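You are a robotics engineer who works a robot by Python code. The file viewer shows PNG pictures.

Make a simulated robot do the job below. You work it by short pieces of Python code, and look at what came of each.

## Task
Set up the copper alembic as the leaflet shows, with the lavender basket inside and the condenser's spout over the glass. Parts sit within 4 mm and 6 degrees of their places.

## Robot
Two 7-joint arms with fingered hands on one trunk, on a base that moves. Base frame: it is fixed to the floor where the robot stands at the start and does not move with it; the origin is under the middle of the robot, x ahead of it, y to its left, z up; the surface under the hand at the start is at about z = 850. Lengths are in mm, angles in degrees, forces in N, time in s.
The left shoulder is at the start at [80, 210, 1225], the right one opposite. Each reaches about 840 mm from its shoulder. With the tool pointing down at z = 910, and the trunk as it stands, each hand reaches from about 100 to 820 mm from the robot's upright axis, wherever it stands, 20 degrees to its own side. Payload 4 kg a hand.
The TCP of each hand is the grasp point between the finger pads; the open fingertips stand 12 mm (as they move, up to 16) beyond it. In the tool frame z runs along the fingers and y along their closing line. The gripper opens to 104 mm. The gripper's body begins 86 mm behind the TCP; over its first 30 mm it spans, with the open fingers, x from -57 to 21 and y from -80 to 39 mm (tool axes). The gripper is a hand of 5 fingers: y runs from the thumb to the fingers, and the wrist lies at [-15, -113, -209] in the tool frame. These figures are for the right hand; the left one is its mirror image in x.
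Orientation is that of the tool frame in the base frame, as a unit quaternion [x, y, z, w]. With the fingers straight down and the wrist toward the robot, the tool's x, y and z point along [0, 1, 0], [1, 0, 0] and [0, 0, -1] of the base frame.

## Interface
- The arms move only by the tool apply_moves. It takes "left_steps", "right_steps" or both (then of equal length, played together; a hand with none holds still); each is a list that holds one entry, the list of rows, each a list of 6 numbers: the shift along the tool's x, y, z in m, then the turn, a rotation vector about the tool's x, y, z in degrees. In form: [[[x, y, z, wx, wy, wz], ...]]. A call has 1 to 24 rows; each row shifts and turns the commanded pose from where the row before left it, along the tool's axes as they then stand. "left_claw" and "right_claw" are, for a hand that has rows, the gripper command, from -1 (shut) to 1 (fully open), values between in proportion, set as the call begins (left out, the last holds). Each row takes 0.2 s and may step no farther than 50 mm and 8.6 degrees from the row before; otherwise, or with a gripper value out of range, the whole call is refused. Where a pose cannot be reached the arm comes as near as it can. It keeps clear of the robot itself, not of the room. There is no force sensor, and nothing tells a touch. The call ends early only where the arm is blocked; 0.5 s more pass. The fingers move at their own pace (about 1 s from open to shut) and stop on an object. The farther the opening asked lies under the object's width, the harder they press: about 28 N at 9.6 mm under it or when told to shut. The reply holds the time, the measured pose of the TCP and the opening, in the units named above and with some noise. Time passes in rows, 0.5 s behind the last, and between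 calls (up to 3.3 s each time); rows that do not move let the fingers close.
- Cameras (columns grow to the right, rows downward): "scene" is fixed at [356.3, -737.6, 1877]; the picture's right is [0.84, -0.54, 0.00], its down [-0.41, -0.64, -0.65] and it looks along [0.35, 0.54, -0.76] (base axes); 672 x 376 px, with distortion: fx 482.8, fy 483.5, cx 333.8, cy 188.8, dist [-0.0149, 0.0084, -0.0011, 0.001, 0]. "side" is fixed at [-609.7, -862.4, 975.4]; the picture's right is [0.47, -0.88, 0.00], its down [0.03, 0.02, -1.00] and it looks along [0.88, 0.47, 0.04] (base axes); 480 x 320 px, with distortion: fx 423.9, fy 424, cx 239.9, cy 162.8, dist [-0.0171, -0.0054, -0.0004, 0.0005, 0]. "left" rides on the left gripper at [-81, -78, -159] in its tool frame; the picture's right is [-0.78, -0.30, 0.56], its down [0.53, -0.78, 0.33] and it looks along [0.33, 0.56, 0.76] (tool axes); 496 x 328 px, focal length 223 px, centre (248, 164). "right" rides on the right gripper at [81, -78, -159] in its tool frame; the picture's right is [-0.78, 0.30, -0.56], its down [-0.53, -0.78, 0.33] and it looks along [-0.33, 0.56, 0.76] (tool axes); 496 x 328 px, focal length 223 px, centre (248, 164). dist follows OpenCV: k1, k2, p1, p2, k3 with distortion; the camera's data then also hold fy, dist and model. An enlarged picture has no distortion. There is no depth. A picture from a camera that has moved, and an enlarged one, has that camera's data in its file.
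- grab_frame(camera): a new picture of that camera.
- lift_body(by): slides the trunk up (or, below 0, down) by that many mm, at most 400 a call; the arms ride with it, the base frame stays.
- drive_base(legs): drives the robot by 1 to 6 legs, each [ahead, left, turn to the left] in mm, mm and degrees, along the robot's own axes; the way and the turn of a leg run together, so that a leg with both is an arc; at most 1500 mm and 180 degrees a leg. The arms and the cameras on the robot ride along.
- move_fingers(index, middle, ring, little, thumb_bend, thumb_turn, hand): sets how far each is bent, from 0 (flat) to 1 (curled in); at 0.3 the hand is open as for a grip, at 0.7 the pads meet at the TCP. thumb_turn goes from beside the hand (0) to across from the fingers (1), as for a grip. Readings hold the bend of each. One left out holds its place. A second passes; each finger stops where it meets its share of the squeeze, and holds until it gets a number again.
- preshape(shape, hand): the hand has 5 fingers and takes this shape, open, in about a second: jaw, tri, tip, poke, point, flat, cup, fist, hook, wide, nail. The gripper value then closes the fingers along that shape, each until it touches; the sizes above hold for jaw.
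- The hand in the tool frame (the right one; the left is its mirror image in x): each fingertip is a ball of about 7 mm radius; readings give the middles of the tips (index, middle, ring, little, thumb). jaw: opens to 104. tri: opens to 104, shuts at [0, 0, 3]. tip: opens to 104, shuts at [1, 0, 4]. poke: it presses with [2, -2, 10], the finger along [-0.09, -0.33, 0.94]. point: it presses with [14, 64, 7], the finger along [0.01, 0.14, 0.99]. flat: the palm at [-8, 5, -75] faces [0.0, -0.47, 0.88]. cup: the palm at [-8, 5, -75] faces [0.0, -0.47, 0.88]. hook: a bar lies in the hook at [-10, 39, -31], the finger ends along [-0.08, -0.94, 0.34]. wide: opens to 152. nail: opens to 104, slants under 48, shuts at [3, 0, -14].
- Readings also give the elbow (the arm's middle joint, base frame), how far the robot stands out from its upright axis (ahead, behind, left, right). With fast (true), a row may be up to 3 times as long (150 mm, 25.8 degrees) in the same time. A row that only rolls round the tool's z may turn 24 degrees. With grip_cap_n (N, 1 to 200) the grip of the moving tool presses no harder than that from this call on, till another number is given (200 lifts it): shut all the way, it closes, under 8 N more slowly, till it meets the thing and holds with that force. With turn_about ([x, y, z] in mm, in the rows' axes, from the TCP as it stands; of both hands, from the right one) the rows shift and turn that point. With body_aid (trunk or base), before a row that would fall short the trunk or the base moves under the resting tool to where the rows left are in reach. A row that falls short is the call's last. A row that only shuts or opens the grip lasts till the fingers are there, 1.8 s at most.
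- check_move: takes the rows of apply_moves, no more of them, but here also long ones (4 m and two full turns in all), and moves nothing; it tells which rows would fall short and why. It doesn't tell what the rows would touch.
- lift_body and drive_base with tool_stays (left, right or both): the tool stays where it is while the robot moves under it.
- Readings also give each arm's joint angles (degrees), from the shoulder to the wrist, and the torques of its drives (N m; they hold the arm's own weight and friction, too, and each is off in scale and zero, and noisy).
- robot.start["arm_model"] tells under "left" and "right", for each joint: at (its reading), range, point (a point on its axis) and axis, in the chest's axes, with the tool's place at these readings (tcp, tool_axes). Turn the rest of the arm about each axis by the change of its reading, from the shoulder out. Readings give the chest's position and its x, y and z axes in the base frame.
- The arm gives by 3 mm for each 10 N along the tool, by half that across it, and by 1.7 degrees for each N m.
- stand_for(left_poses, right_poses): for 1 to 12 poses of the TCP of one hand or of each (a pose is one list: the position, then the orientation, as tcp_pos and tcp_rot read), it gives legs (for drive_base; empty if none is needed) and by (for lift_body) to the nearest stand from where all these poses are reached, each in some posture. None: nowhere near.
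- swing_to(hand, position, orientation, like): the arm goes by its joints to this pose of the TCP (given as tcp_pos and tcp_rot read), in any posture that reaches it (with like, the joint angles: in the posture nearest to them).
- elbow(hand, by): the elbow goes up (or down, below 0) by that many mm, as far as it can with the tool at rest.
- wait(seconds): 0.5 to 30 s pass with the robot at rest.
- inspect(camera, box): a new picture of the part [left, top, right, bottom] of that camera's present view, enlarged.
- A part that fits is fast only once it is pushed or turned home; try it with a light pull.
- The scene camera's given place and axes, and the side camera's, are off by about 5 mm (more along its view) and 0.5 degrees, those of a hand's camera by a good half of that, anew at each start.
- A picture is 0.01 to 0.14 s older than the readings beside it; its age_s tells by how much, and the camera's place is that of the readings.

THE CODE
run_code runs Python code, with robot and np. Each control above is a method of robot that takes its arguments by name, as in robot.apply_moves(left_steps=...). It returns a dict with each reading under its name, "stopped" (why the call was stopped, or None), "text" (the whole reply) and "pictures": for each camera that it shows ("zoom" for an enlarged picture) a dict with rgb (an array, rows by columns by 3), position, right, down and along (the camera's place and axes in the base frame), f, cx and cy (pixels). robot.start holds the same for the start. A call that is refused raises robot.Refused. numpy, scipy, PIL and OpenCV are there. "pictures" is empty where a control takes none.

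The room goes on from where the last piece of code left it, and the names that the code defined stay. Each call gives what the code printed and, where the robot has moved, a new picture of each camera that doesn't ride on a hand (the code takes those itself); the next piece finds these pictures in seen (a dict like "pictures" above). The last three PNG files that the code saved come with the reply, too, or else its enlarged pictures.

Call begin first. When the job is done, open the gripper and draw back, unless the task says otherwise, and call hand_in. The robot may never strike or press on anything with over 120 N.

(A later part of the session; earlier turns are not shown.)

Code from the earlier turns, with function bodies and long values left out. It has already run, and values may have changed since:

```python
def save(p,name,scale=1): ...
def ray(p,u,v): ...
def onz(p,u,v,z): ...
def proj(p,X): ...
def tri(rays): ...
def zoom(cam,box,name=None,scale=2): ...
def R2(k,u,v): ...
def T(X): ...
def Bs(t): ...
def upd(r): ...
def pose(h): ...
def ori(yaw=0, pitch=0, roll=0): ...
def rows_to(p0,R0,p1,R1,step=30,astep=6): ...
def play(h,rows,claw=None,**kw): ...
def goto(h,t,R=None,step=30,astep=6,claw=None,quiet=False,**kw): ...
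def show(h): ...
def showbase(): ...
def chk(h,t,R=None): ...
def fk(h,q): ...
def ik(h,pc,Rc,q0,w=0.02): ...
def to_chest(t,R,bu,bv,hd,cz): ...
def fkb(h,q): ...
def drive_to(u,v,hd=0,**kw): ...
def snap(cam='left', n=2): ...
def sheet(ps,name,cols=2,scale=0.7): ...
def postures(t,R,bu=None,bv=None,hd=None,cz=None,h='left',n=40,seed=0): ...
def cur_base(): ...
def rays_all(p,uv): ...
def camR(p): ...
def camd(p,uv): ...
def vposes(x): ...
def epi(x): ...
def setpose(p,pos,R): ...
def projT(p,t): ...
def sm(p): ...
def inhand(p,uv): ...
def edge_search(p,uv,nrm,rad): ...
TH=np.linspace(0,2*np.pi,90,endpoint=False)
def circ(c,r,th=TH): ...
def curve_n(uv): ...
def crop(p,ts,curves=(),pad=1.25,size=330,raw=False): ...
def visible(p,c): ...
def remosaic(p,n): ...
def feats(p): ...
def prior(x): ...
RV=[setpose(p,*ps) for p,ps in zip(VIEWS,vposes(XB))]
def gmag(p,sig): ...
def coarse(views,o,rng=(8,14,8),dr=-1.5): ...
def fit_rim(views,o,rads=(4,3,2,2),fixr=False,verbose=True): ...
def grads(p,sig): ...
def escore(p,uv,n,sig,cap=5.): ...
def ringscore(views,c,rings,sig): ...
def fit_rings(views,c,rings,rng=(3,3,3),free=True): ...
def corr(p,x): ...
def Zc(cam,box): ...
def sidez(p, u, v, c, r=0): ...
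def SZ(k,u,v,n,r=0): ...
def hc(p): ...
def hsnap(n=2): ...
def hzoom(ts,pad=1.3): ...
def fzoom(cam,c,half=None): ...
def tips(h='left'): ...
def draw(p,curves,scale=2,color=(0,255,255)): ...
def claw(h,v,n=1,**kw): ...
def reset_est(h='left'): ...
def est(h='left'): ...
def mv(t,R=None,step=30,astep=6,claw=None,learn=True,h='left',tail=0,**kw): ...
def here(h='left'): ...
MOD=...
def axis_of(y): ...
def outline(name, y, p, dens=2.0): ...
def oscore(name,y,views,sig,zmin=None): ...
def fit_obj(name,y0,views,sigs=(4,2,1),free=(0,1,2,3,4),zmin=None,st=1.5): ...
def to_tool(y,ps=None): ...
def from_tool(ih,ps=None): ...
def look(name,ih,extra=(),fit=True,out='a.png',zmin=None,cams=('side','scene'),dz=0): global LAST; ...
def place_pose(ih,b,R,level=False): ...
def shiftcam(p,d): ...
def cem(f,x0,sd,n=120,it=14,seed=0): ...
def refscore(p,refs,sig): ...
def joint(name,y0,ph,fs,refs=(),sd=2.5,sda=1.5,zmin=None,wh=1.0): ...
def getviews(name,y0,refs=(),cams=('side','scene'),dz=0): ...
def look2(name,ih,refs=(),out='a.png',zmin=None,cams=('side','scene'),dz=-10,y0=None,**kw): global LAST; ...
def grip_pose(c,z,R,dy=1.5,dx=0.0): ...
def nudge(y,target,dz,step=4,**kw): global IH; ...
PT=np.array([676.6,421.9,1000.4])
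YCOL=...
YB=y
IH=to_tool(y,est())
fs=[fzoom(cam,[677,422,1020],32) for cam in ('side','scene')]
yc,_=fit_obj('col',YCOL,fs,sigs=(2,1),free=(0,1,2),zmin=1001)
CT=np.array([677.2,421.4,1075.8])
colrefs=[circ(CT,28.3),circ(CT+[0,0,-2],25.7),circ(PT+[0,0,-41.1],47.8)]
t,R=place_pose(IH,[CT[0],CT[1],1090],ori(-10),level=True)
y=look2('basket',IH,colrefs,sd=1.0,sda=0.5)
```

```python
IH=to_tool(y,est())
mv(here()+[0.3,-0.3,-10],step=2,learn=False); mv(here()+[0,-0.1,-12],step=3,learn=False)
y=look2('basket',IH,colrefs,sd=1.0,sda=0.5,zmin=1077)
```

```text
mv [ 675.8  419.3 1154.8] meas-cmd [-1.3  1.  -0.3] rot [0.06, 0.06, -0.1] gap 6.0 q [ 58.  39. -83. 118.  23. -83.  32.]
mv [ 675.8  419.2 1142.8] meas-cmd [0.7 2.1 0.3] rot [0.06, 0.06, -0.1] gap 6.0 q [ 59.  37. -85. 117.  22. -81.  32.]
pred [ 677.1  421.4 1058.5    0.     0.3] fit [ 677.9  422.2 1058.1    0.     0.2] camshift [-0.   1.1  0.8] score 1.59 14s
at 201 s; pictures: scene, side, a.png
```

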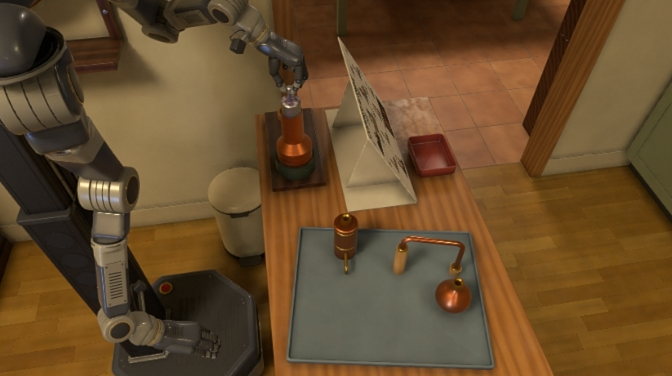

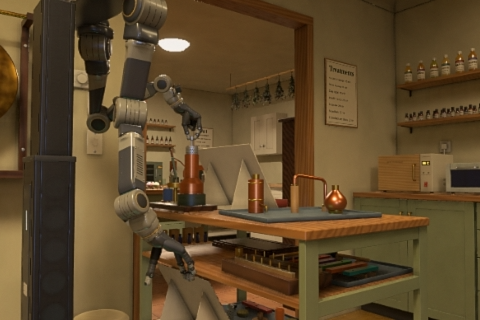

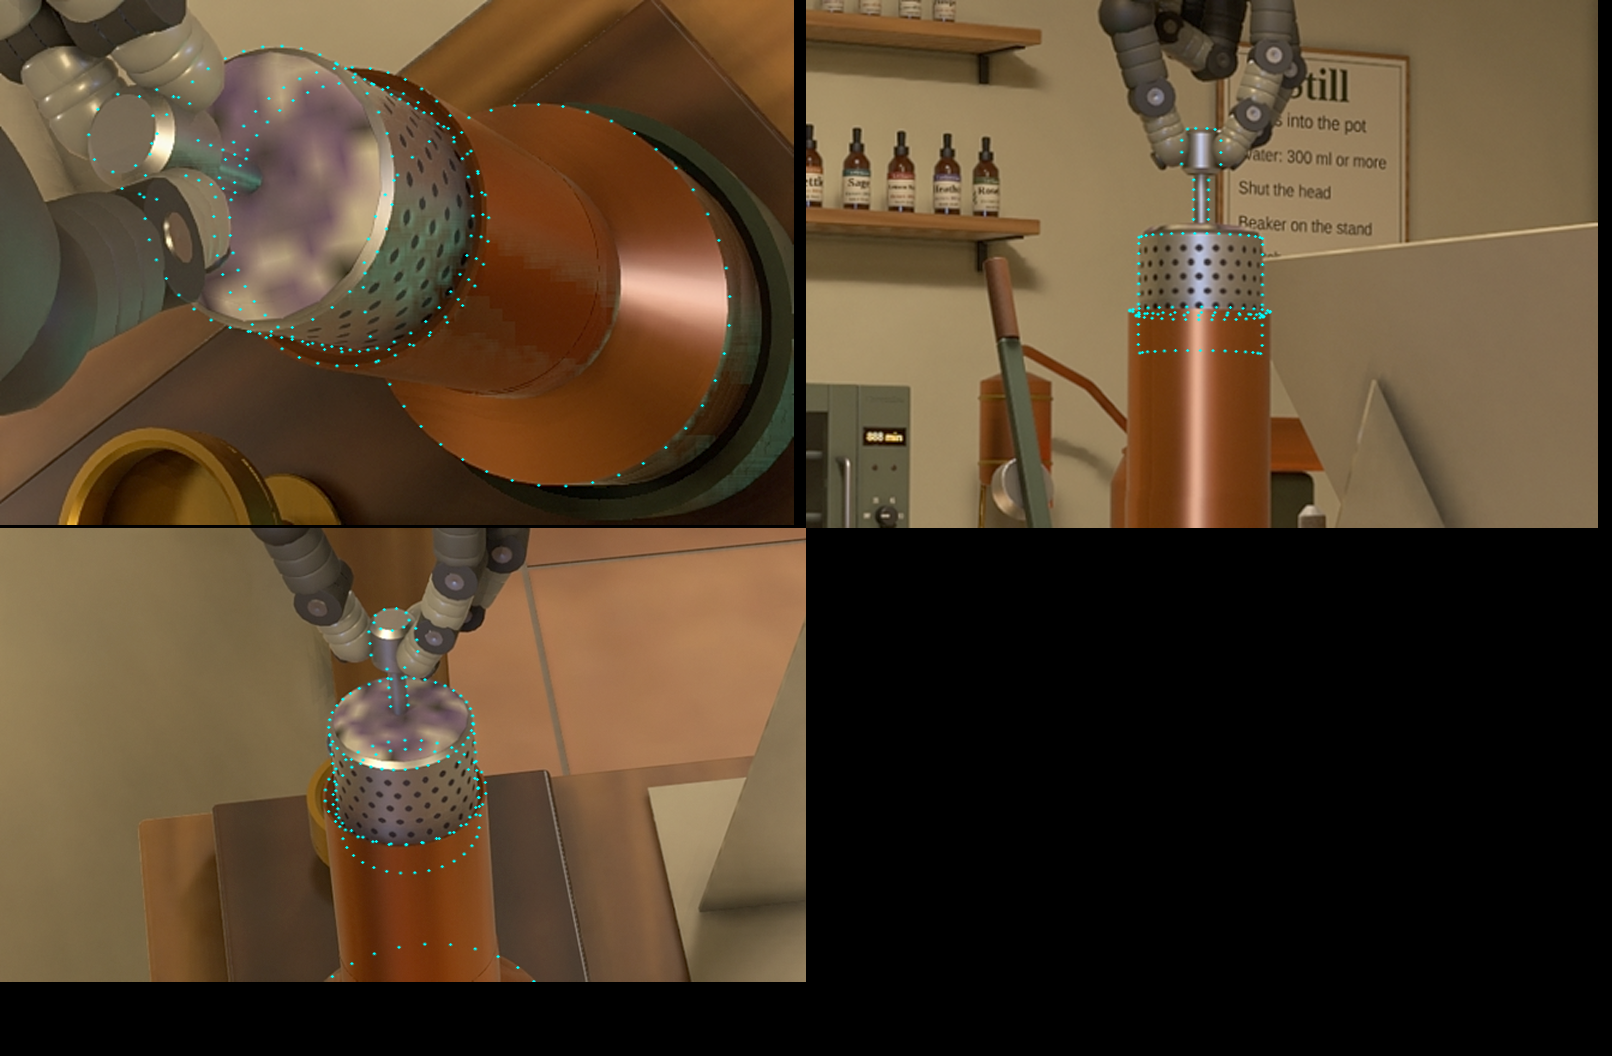

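```python
mv(here()+[-0.5,-0.7,-24],step=4,learn=False); mv(here()+[0,-0.1,-24],step=4,learn=False)
y=look2('basket',IH,colrefs,sd=1.0,sda=0.3,zmin=1077,dz=30)
c=np.array([864.7,112.5,857.]); ims=[]
for i in (10,11):
    for hh in (14,17,20):
        ims.append(crop(RV[i],circ(c+[0,0,45],34),[circ(c+[0,0,hh],25.7,TH[::3])],size=520,pad=1.1))
sheet(ims,'b.png',3,1)
```

```text
mv [ 675.3  418.5 1118.8] meas-cmd [-0.7  2.2 -0.7] rot [0.15, -0.01, -0.1] gap 6.0 q [ 63.  35. -90. 115.  18. -77.  31.]
mv [ 675.3  418.4 1094.8] meas-cmd [ 1.4  1.  -0.5] rot [0.15, -0.01, -0.1] gap 5.9 q [ 66.  33. -94. 112.  16. -73.  30.]
pred [ 676.6  420.6 1010.5    0.     0.3] fit [ 677.2  418.5 1011.1   -0.2    1.7] camshift [ 0.7 -0.3  0.7] score 0.61 14s
at 204 s; pictures: scene, side, a.png, b.png
```

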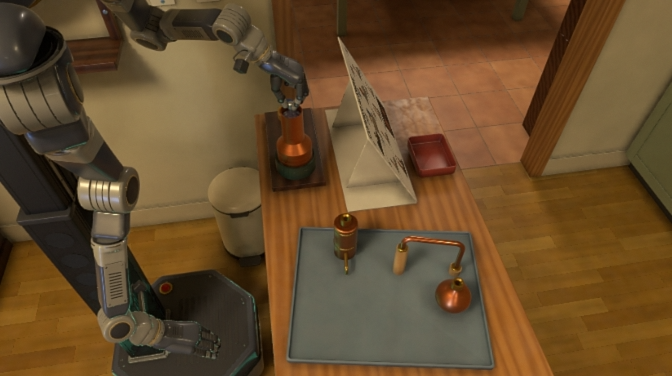

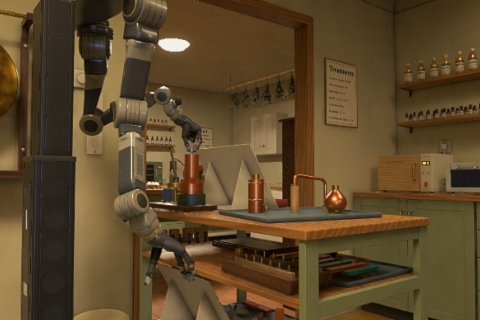

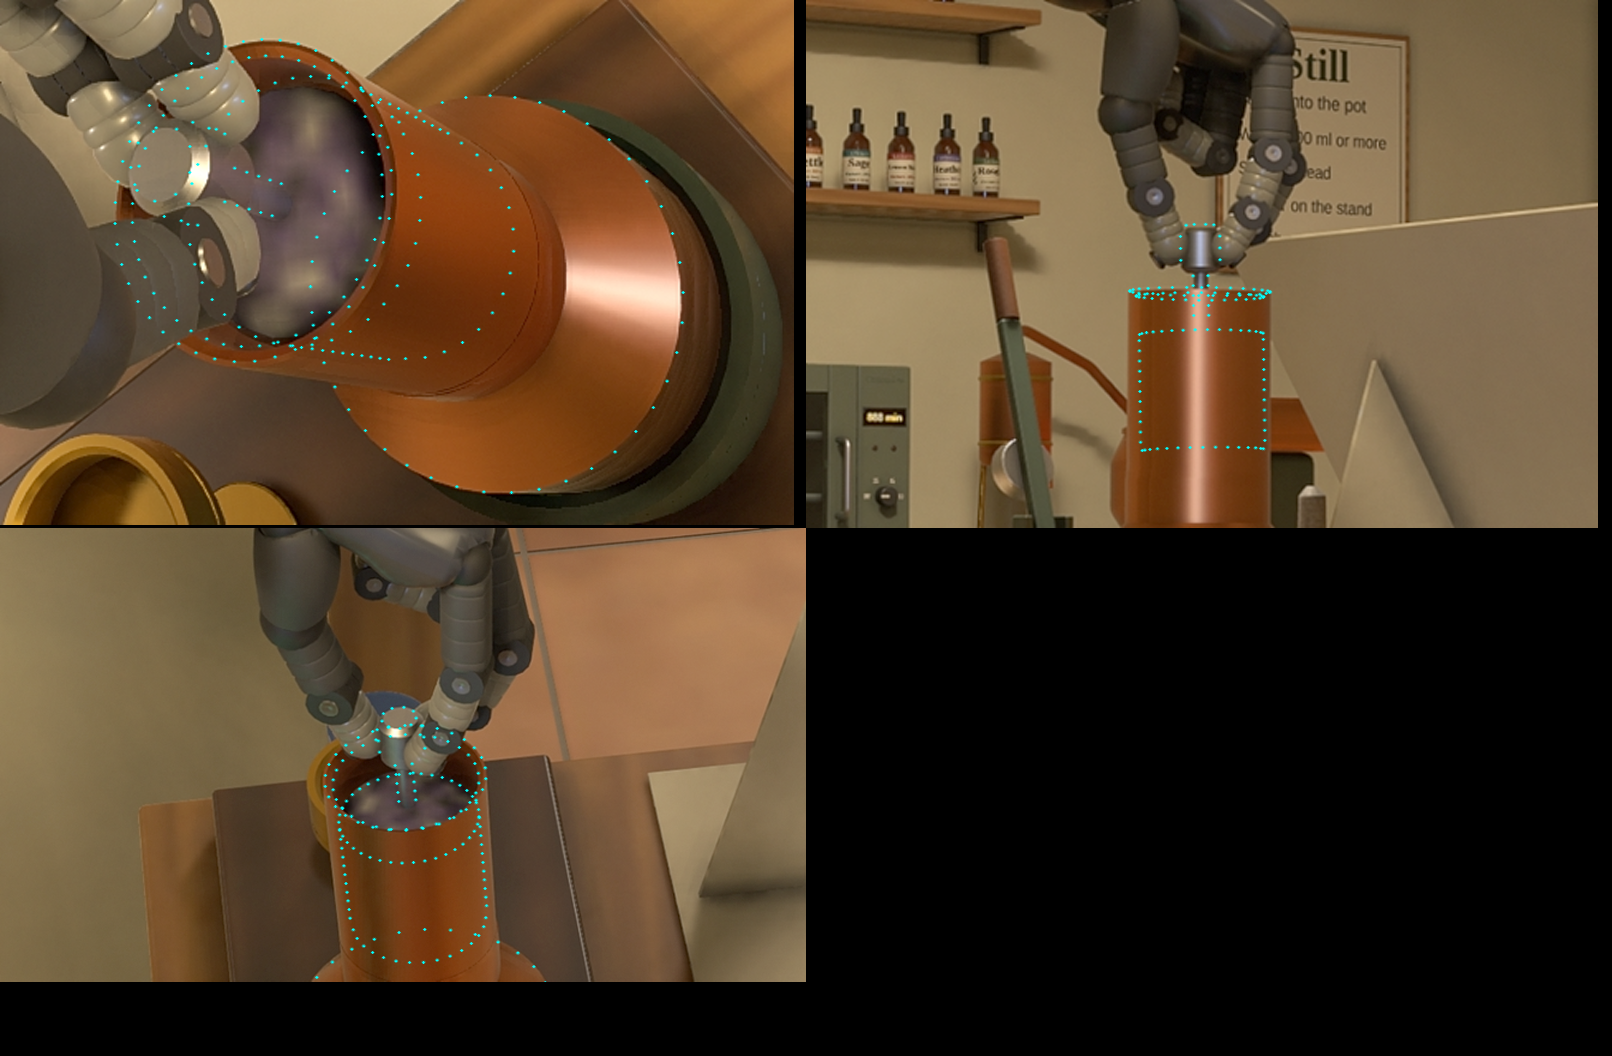

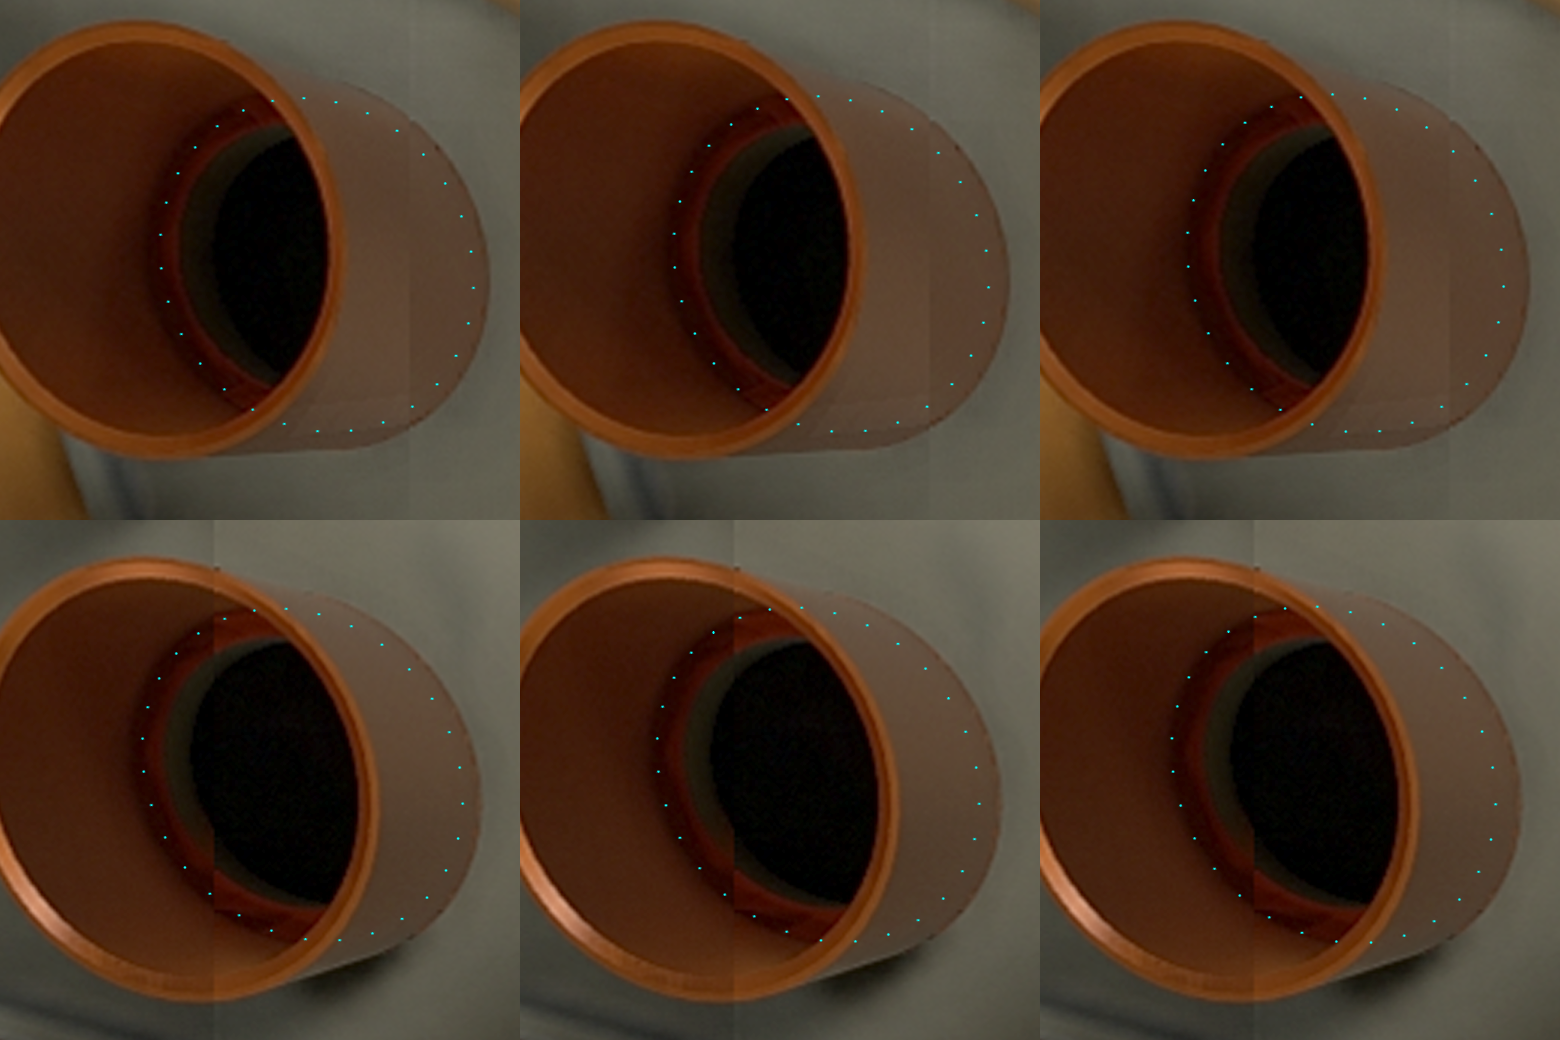

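```python
def knobview(): return fzoom('side',[677,421,1085],26.7)
a=knobview(); mv(here()+[0,0,-7],step=1.5,learn=False); b=knobview()
claw('left',-0.4); c_=knobview()
ticks=np.array([[677,421-40,z] for z in range(1070,1111,5)])
sheet([draw(p,[ticks],3)[240:720,420:1020] for p in (a,b,c_)],'a.png',3,0.9)
```

```text
mv [ 675.3  418.4 1087.8] meas-cmd [0.7 0.4 1.5] rot [0.06, 0.06, -0.1] gap 5.9 q [ 67.  32. -96. 111.  15. -71.  30.]
gap 30.4 tips [[-8.8, 22.9, 4.3], [8.8, 23.4, 4.2], [0.0, -23.3, 3.3]]
at 207 s; pictures: scene, side, a.png
```

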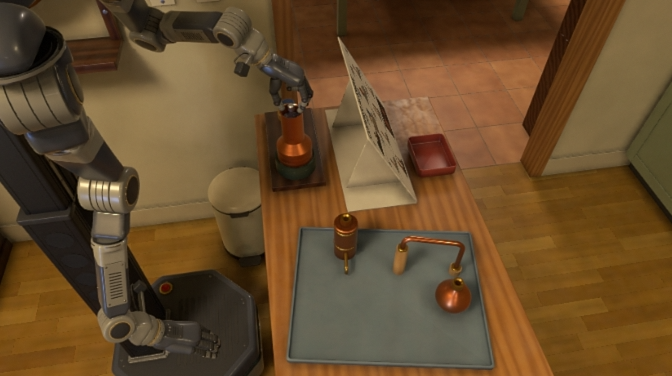

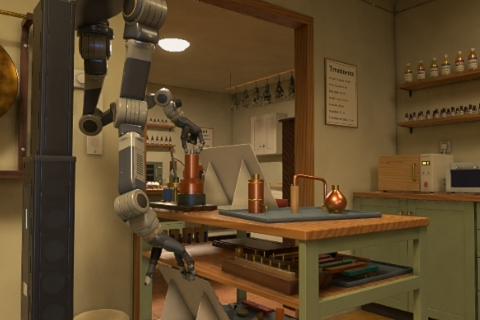

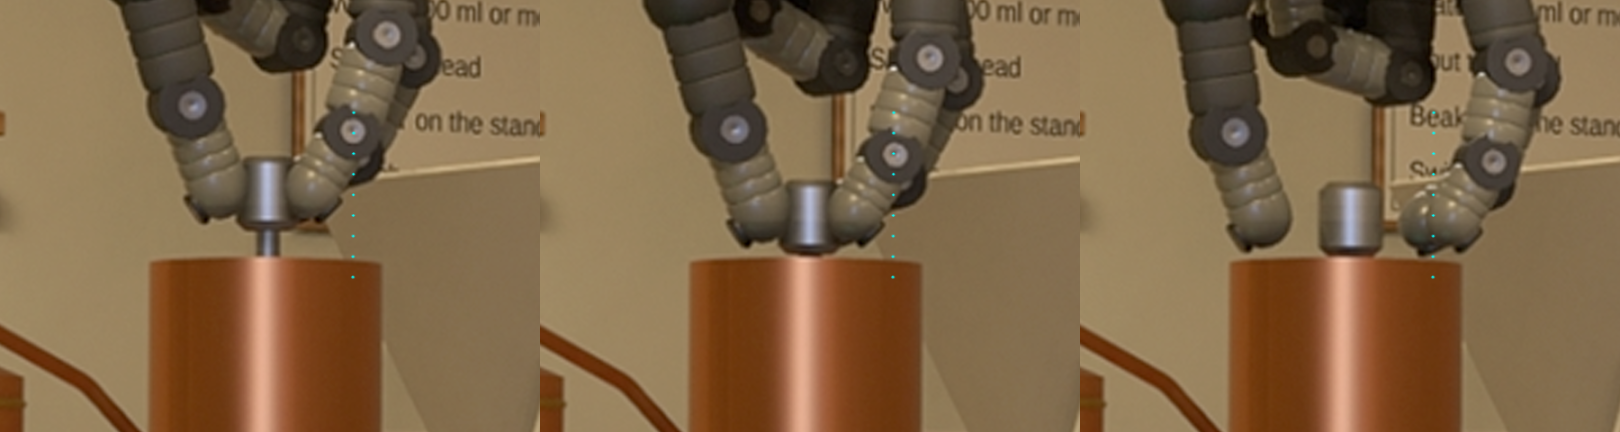

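```python
mv(here()+[0,0,25],step=8,learn=False); mv([672,400,1190],ori(-10))
drive_to(238,-190,0); reset_est(); show('left')
upd(robot.lift_body(by=-130)); reset_est(); show('left'); showbase(); show('right')
def refind(n,c,sigs=(3,2,1)):
    fs=[fzoom(cam,[c[0],c[1],c[2]+55],32) for cam in ('side','scene')]; y,s=fit_obj(n,[c[0],c[1],c[2],0,0],fs,sigs=sigs,free=(0,1,2)); print(n,y,s); return y,s
YH,s=refind('head',[974.4,-59.2,857])
R=ori(-15); t=grip_pose(YH,949.5,R,dy=0.8)
chk('left',t,R)
```

```text
mv [ 675.3  418.4 1112.8] meas-cmd [ 1.   0.7 -1. ] rot [0.15, -0.01, -0.1] gap 30.5 q [ 64.  34. -91. 114.  18. -76.  31.]
mv [ 672  400 1190] meas-cmd [0.7 1.4 0.1] rot [-0.21, -0.27, -0.21] gap 30.5 q [ 48.  44. -75. 120.  26. -92.  37.]
base [ 235.7 -194.7] 0.0 chest z 1455.6 out [511.0, 270.0, 445.0, 335.0]
left T [ 682.   -70.5 1190.4] yaw/tiltV/tiltU [-10.   -0.3  -0.2] gap 30.5 q [ 47.3  43.7 -75.2 119.5  25.7 -91.8  37.4] elbow [ 435.5  180.6 1236.4]
left T [ 682.   -70.5 1061.5] yaw/tiltV/tiltU [-10.   -0.3  -0.2] gap 30.5 q [ 47.3  43.7 -75.3 119.4  25.7 -91.7  37.5] elbow [ 437.1  181.2 1106.4]
base [ 235.7 -194.7] 0.0 chest z 1327.0 out [511.0, 270.0, 446.0, 334.0]
right T [ 365.5 -460.1  571.8] yaw/tiltV/tiltU [-0.2 -0.1  0.1] gap 103.8 q [  77.5  -11.2   25.3   38.    54.6  -53.2 -146.3] elbow [ 306.9 -325.3 1035.9]
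head [974.2 -59.1 856.9   0.    0. ] 0.619
every row is in reach
left fingertips at the last pose, as now bent (base frame): [[879.0, -472.0, 944.0], [890.0, -458.0, 944.0], [877.0, -427.0, 1003.0], [883.0, -418.0, 1010.0], [848.0, -436.0, 945.0]]
at 215 s; pictures: scene, side, 502_zoom.png, 503_zoom.png
```

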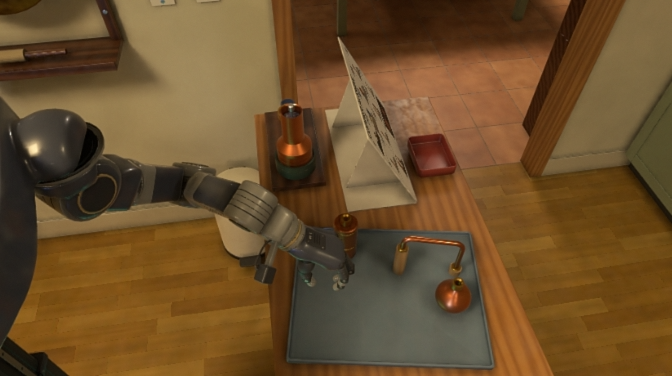

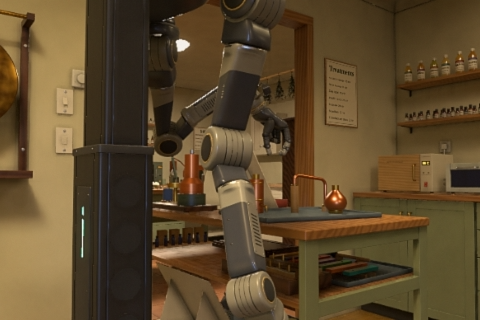

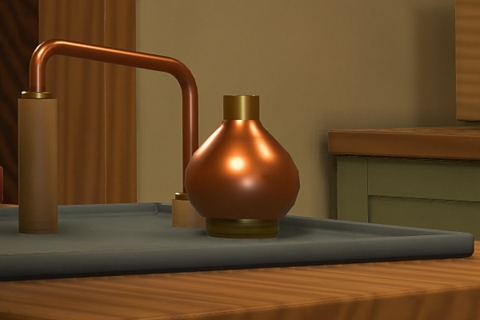

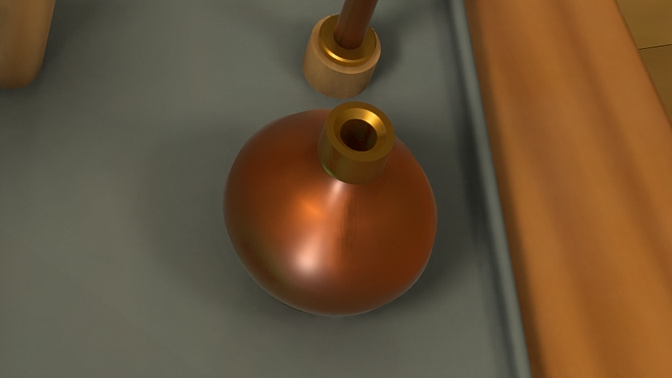

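```python
mv([t[0]-10,t[1],1050],R,claw=-0.05); mv(t+[0,0,50],R,step=15); mv(t+[0,0,24],R,step=10)
y=look2('head',None,y0=YH,sd=1.0,sda=0.3,dz=15,out='b.png'); print(tips())
if np.linalg.norm(y[:2]-YH[:2])<1.5 and np.linalg.norm(T(pose('left')[0])[:2]-t[:2])<3:
    mv(t,R,step=6)
    claw('left',-1,grip_cap_n=20); claw('left',-1,n=2)
    IH=to_tool(YH,est())
    mv(here()+[0,0,14],step=4)
    y=look2('head',IH,dz=10)
```

```text
mv [ 965.   -59.3 1050. ] meas-cmd [-1.3  2.6 -1.7] rot [-0.31, -0.19, 0.44] gap 47.3 q [ 14.  70. -56.  42.  48. -59.   6.]
mv [975.  -59.3 999.5] meas-cmd [ 1.4  0.9 -0.7] rot [0.09, -0.07, -0.08] gap 47.3 q [ 10.  69. -55.  31.  49. -51.   1.]
mv [975.  -59.3 973.5] meas-cmd [ 1.1 -0.5 -1.8] rot [0.07, 0.09, -0.08] gap 47.3 q [  8.  67. -54.  28.  49. -47.  -1.]
pred [974.2 -59.1 856.9   0.    0. ] fit [973.7 -58.8 856.8   0.4  -0.2] camshift [-0.6  0.3 -0.2] score 1.57 7s
[[1004.1  -76.9  967.1]
 [1009.6  -59.4  967.3]
 [ 976.2  -34.1 1027.2]
 [ 977.7  -23.4 1033.8]
 [ 943.3  -50.5  968.6]]
mv [975.  -59.3 949.5] meas-cmd [-0.1 -0.2 -1.2] rot [0.0, 0.0, -0.08] gap 47.3 q [  6.  66. -53.  24.  50. -44.  -3.]
gap 15.0 tips [[-8.5, 13.8, 3.6], [9.3, 14.8, 4.1], [0.2, -17.0, 2.4]]
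gap 15.1 tips [[-8.5, 13.8, 3.6], [9.3, 14.8, 4.1], [0.2, -17.0, 2.4]]
mv [975.  -59.4 963.2] meas-cmd [ 0.9  0.2 -1.8] rot [0.16, 0.01, -0.06] gap 13.6 q [  8.  66. -54.  27.  49. -46.  -2.]
pred [974.4 -59.  870.5   0.   -0. ] fit [974.4 -59.1 870.9   1.3  -0.1] camshift [ 0.1  0.5 -0. ] score 1.59 12s
at 226 s; pictures: scene, side, b.png, a.png
```

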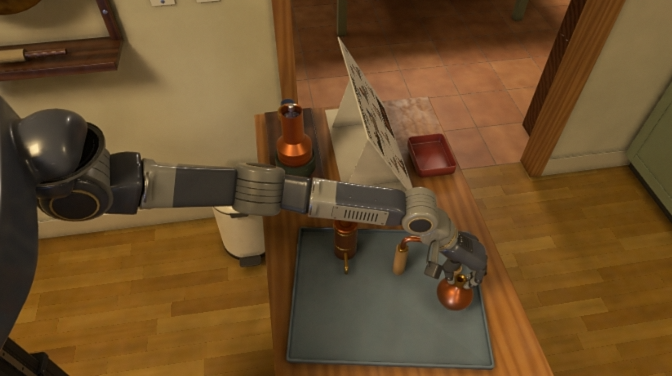

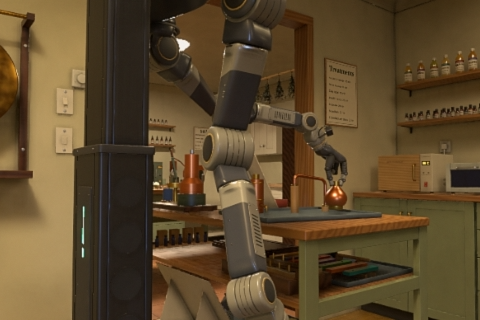

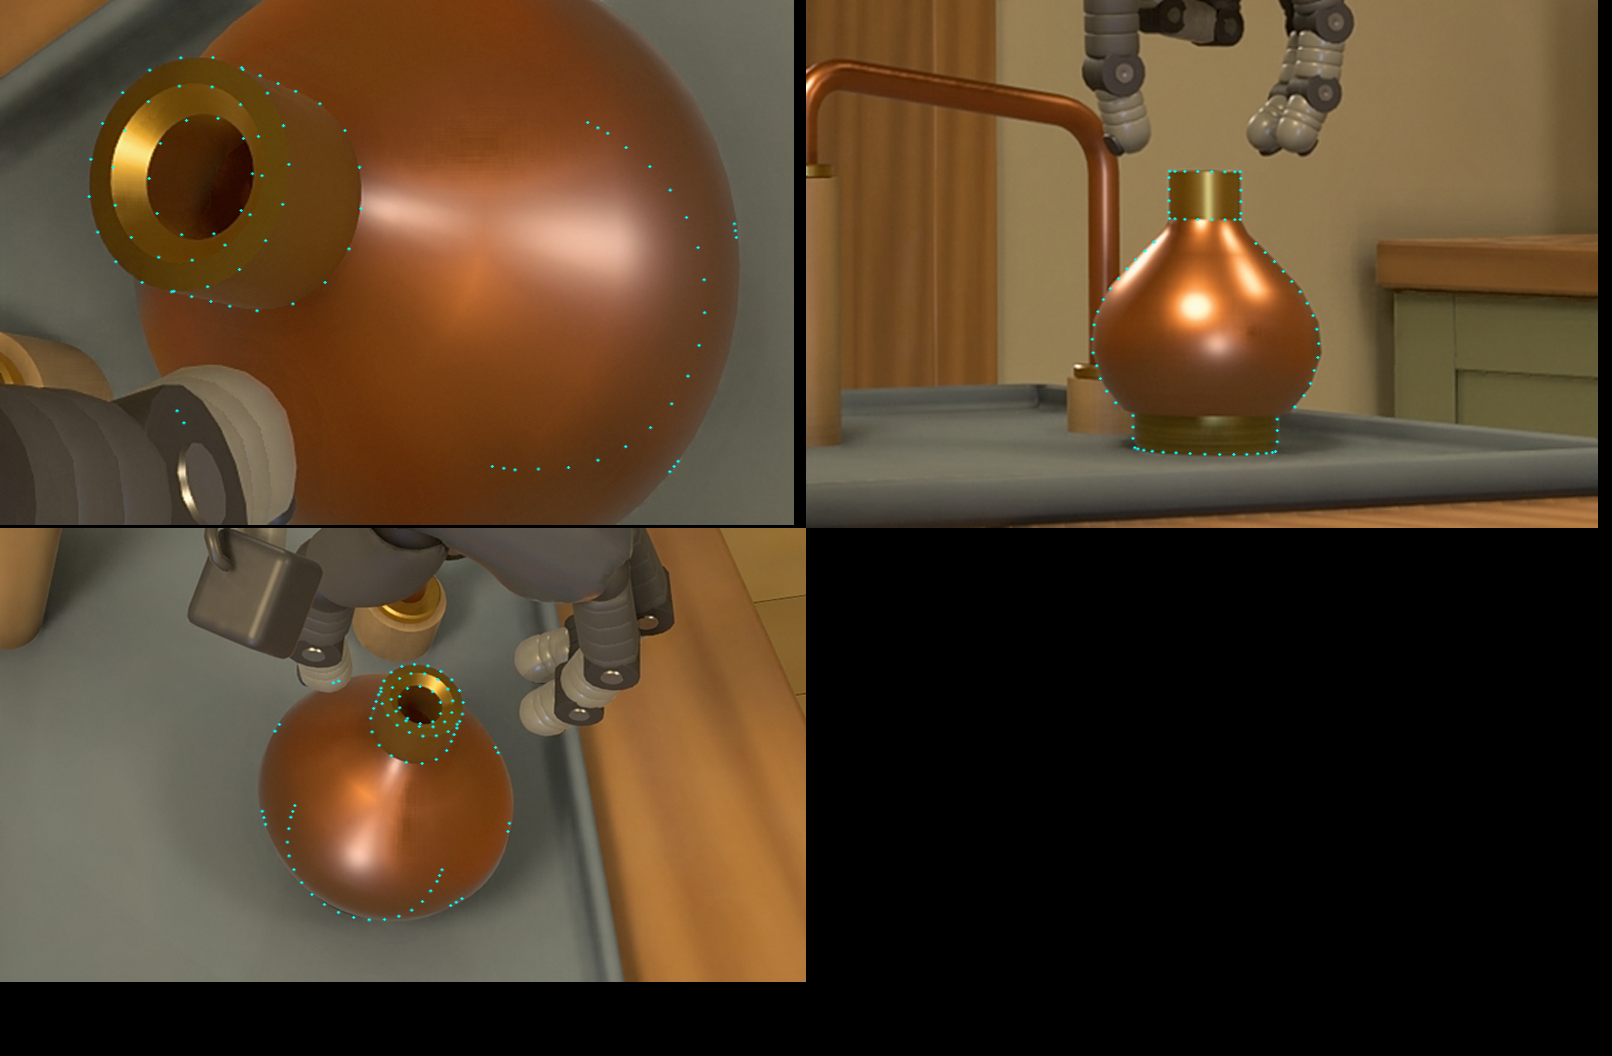

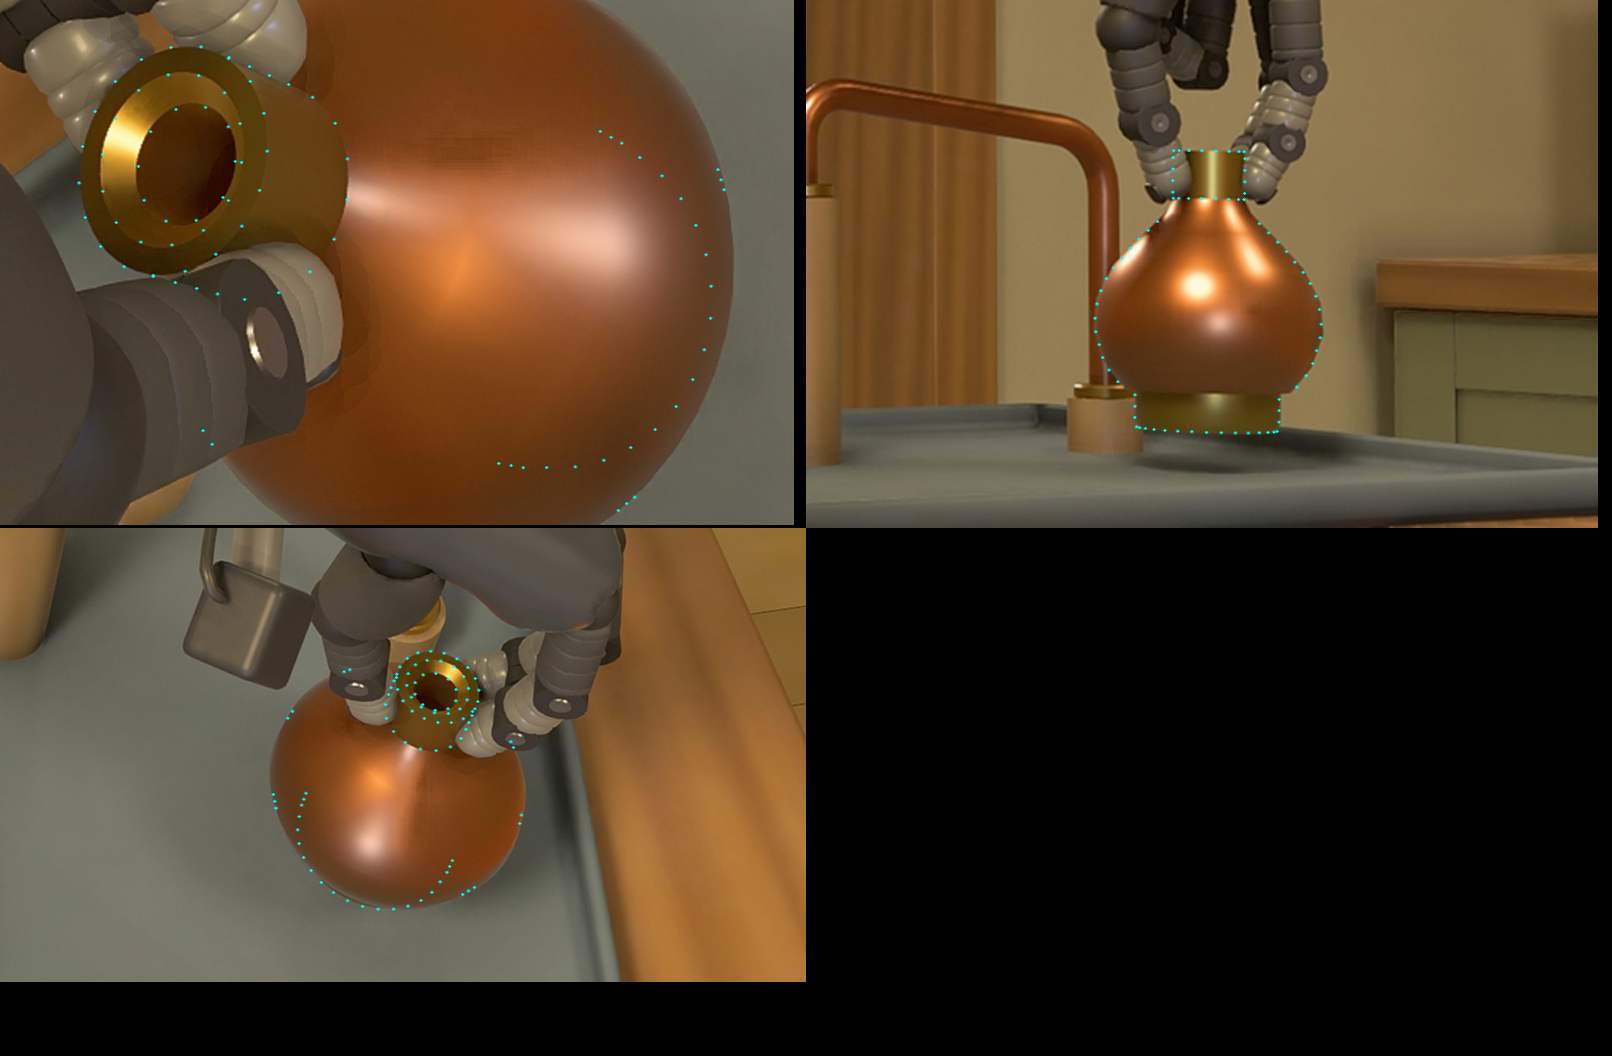

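```python
from scipy.interpolate import UnivariateSpline
hp=UnivariateSpline([14,22.2,29,35.9,46.1,54.8,65.5,75,81.5],[29.5,35.8,38.5,39.6,38.3,34.4,25.7,16.3,12.4],k=4,s=0.4)
_outline=outline
MOD['head']=dict(seg=[((25,1.5),(25,13.5)),((12.5,82),(12.5,98.5))],circ=[(12.5,98.8,'top'),(9.4,98.8,'top'),(6.5,95.8,'top'),(12.5,81.9,'mid'),(24.5,0.3,'low')])
MOD['headtop']=dict(seg=MOD['head']['seg'][1:],circ=MOD['head']['circ'][:4])
HH=np.linspace(14,78,260); HR=hp(HH); HK=hp.derivative()(HH)
def outline(name,y,p,dens=2.0):
    if name!='head': return _outline(name,y,p,dens)
    a=axis_of(y); c=np.array(y[:3]); o=T(p['position'])-c; oh=o@a; e1=o-oh*a; D=np.linalg.norm(e1); e1/=D; e2=np.cross(a,e1)
    P,Tn=_outline('head' if oh/D<0.3 else 'headtop',y,p,dens)
    cs=(HR+HK*(oh-HH))/D; ok=np.abs(cs)<0.995; Ps=[P];Ts=[Tn]
    for sg in (1,-1):
        d=np.outer(cs[ok],e1)+sg*np.outer(np.sqrt(1-cs[ok]**2),e2); Q=c+HR[ok,None]*d+np.outer(HH[ok],a)
        L=np.r_[0,np.cumsum(np.linalg.norm(np.diff(Q,axis=0),axis=1))]; n=int(70/dens); idx=np.searchsorted(L,(np.arange(n)+0.5)/n*L[-1]); idx=np.clip(idx,1,len(Q)-1)
        Ps.append(Q[idx]); Ts.append(Q[idx]-Q[idx-1])
    return np.vstack(Ps),np.vstack(Ts)
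IH=to_tool(y,est())
mv(here()+[-5,0,60],step=15); mv([700,-80,1090],ori(-10),step=20,astep=3)
upd(robot.lift_body(by=130)); reset_est(); show('left')
mv([670,-90,1220],step=15)
drive_to(221,275,0); reset_est(); show('left')
fs=[fzoom(cam,[677,422,1020],32) for cam in ('side','scene')]; yc,_=fit_obj('col',YCOL,fs,sigs=(2,1),free=(0,1,2),zmin=1001); print('col',yc,_)
t,R=place_pose(IH,[CT[0],CT[1],1125],ori(-10),level=True); mv(t,R,step=15)
t,R=place_pose(IH,[CT[0],CT[1],1105],ori(-10),level=True); mv(t,R,step=10)
y=look2('head',IH,colrefs)
```

```text
mv [ 970.2  -59.3 1022.8] meas-cmd [-1.9 -0.3  1.7] rot [0.05, -0.08, -0.04] gap 13.5 q [ 12.  69. -56.  38.  48. -55.   4.]
mv [ 700  -80 1090] meas-cmd [ 0.8  2.2 -1.8] rot [0.07, 0.09, 0.05] gap 13.5 q [ 40.  50. -68. 116.  31. -95.  40.]
left T [ 699.7  -78.1 1219.1] yaw/tiltV/tiltU [-10.1   0.1   0.1] gap 13.5 q [ 39.9  51.2 -68.8 116.1  31.6 -95.2  40.3] elbow [ 476.5  179.8 1259.9]
mv [ 670  -90 1220] meas-cmd [ 1.1 -1.4  1. ] rot [0.0, 0.0, 0.0] gap 13.5 q [  39.   50.  -70.  122.   29. -100.   44.]
base [216.6 283. ] -0.09999999999999787 chest z 1454.6 out [493.0, 270.0, 440.0, 333.0]
left T [ 655.5  386.3 1220.3] yaw/tiltV/tiltU [-10.    0.1  -0.1] gap 12.8 q [ 39.   49.5 -70.4 121.6  29.3 -99.4  44. ] elbow [ 460.1  648.8 1256.5]
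col [677.2 421.1 986.9  -0.1  -0. ] 0.43
mv [ 675.9  421.3 1216.8] meas-cmd [-1.2 -0.3 -0. ] rot [0.22, -0.07, 0.05] gap 12.7 q [ 46.  48. -70. 120.  31. -94.  36.]
mv [ 675.9  421.3 1196.8] meas-cmd [-0.2 -0.4  0.4] rot [0.22, -0.07, -0.05] gap 12.7 q [ 49.  45. -74. 119.  27. -91.  35.]
pred [ 677.2  421.4 1105.1   -0.    -0.1] fit [ 679.2  422.2 1106.2   -0.7   -0.1] camshift [0.5 0.6 0.5] score 2.07 6s
at 239 s; pictures: scene, side, a.png
```

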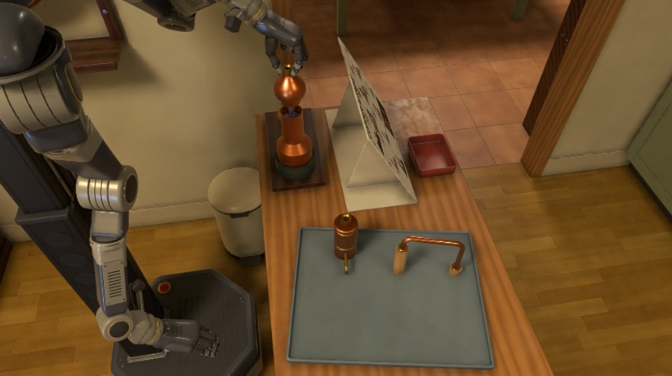

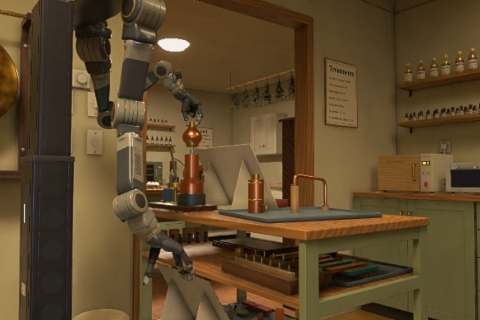

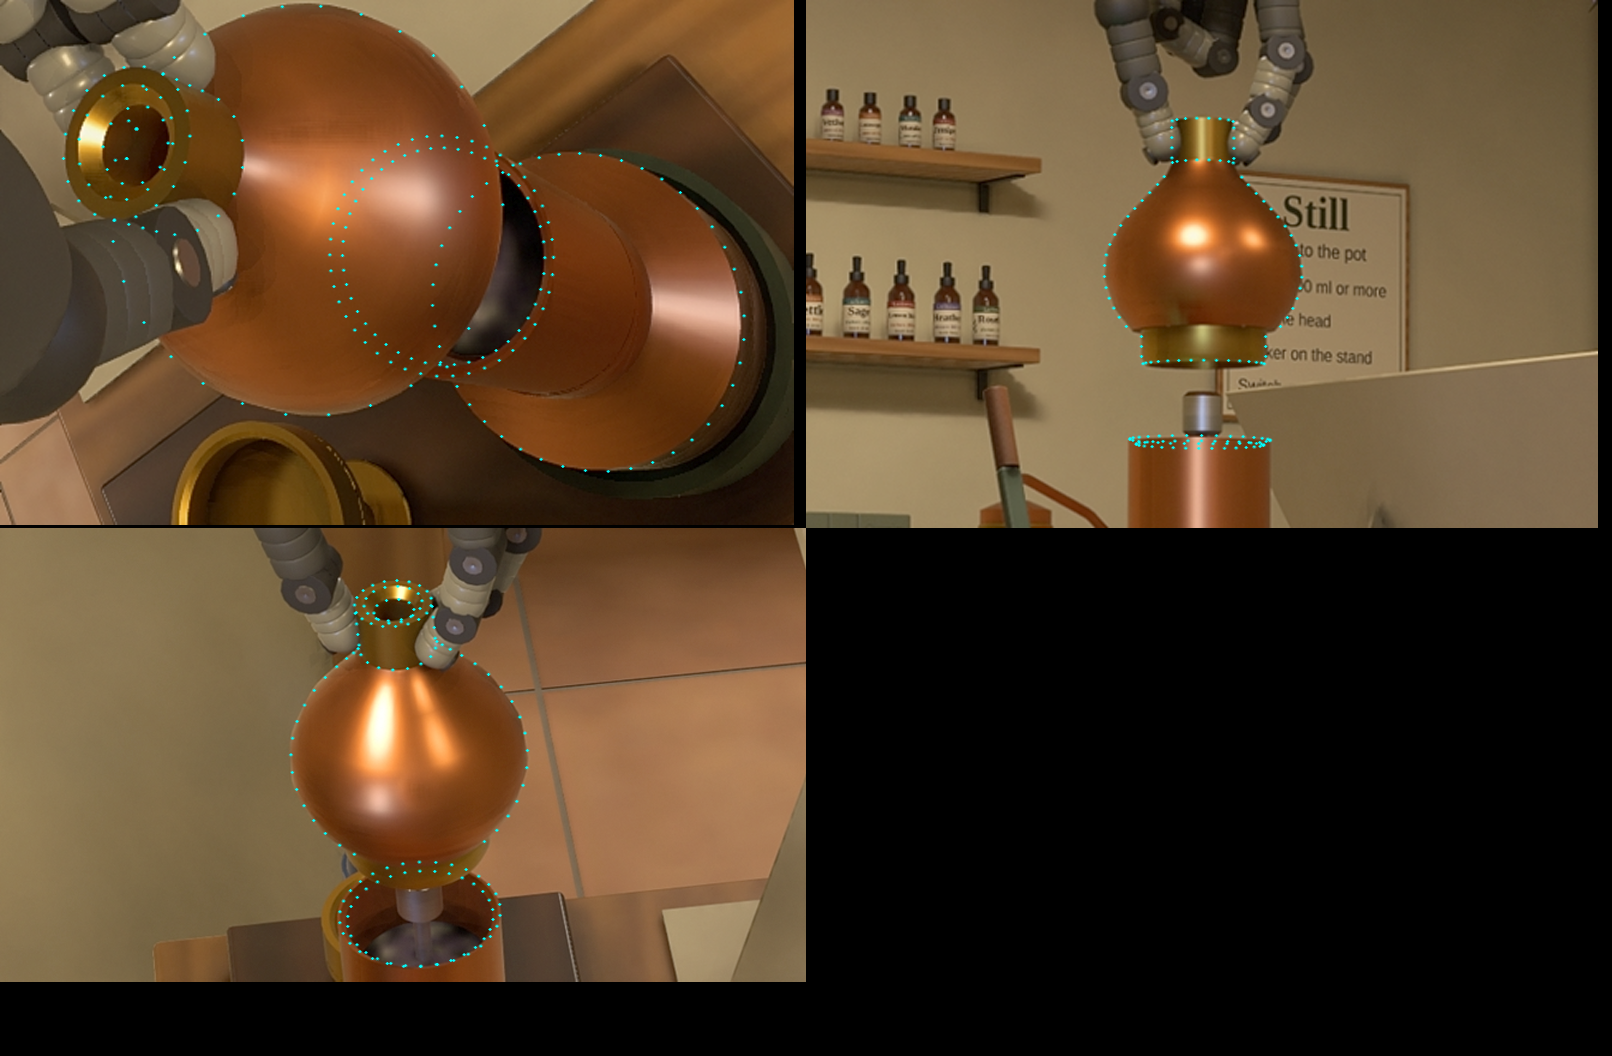

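```python
IH=to_tool(y,est())
t,R=place_pose(IH,[CT[0],CT[1],1100],est()[1],level=True); mv(t,R,step=4)
mv(here()+[0,0,-20.5],step=5)
y=look2('head',IH,colrefs,sd=1.0,sda=0.5)
```

```text
mv [ 675.1  420.6 1190.8] meas-cmd [ 0.3  0.  -0.6] rot [0.12, -0.06, 0.07] gap 12.7 q [ 50.  44. -75. 119.  27. -90.  35.]
mv [ 675.1  420.6 1170.1] meas-cmd [ 0.7 -1.2 -0.1] rot [0.09, -0.04, 0.05] gap 12.7 q [ 52.  41. -78. 117.  24. -87.  34.]
pred [ 677.5  421.2 1079.3   -0.    -0.1] fit [ 677.4  420.5 1078.3   -0.2   -0. ] camshift [0.4 1.1 1.2] score 2.01 7s
at 241 s; pictures: scene, side, a.png
```

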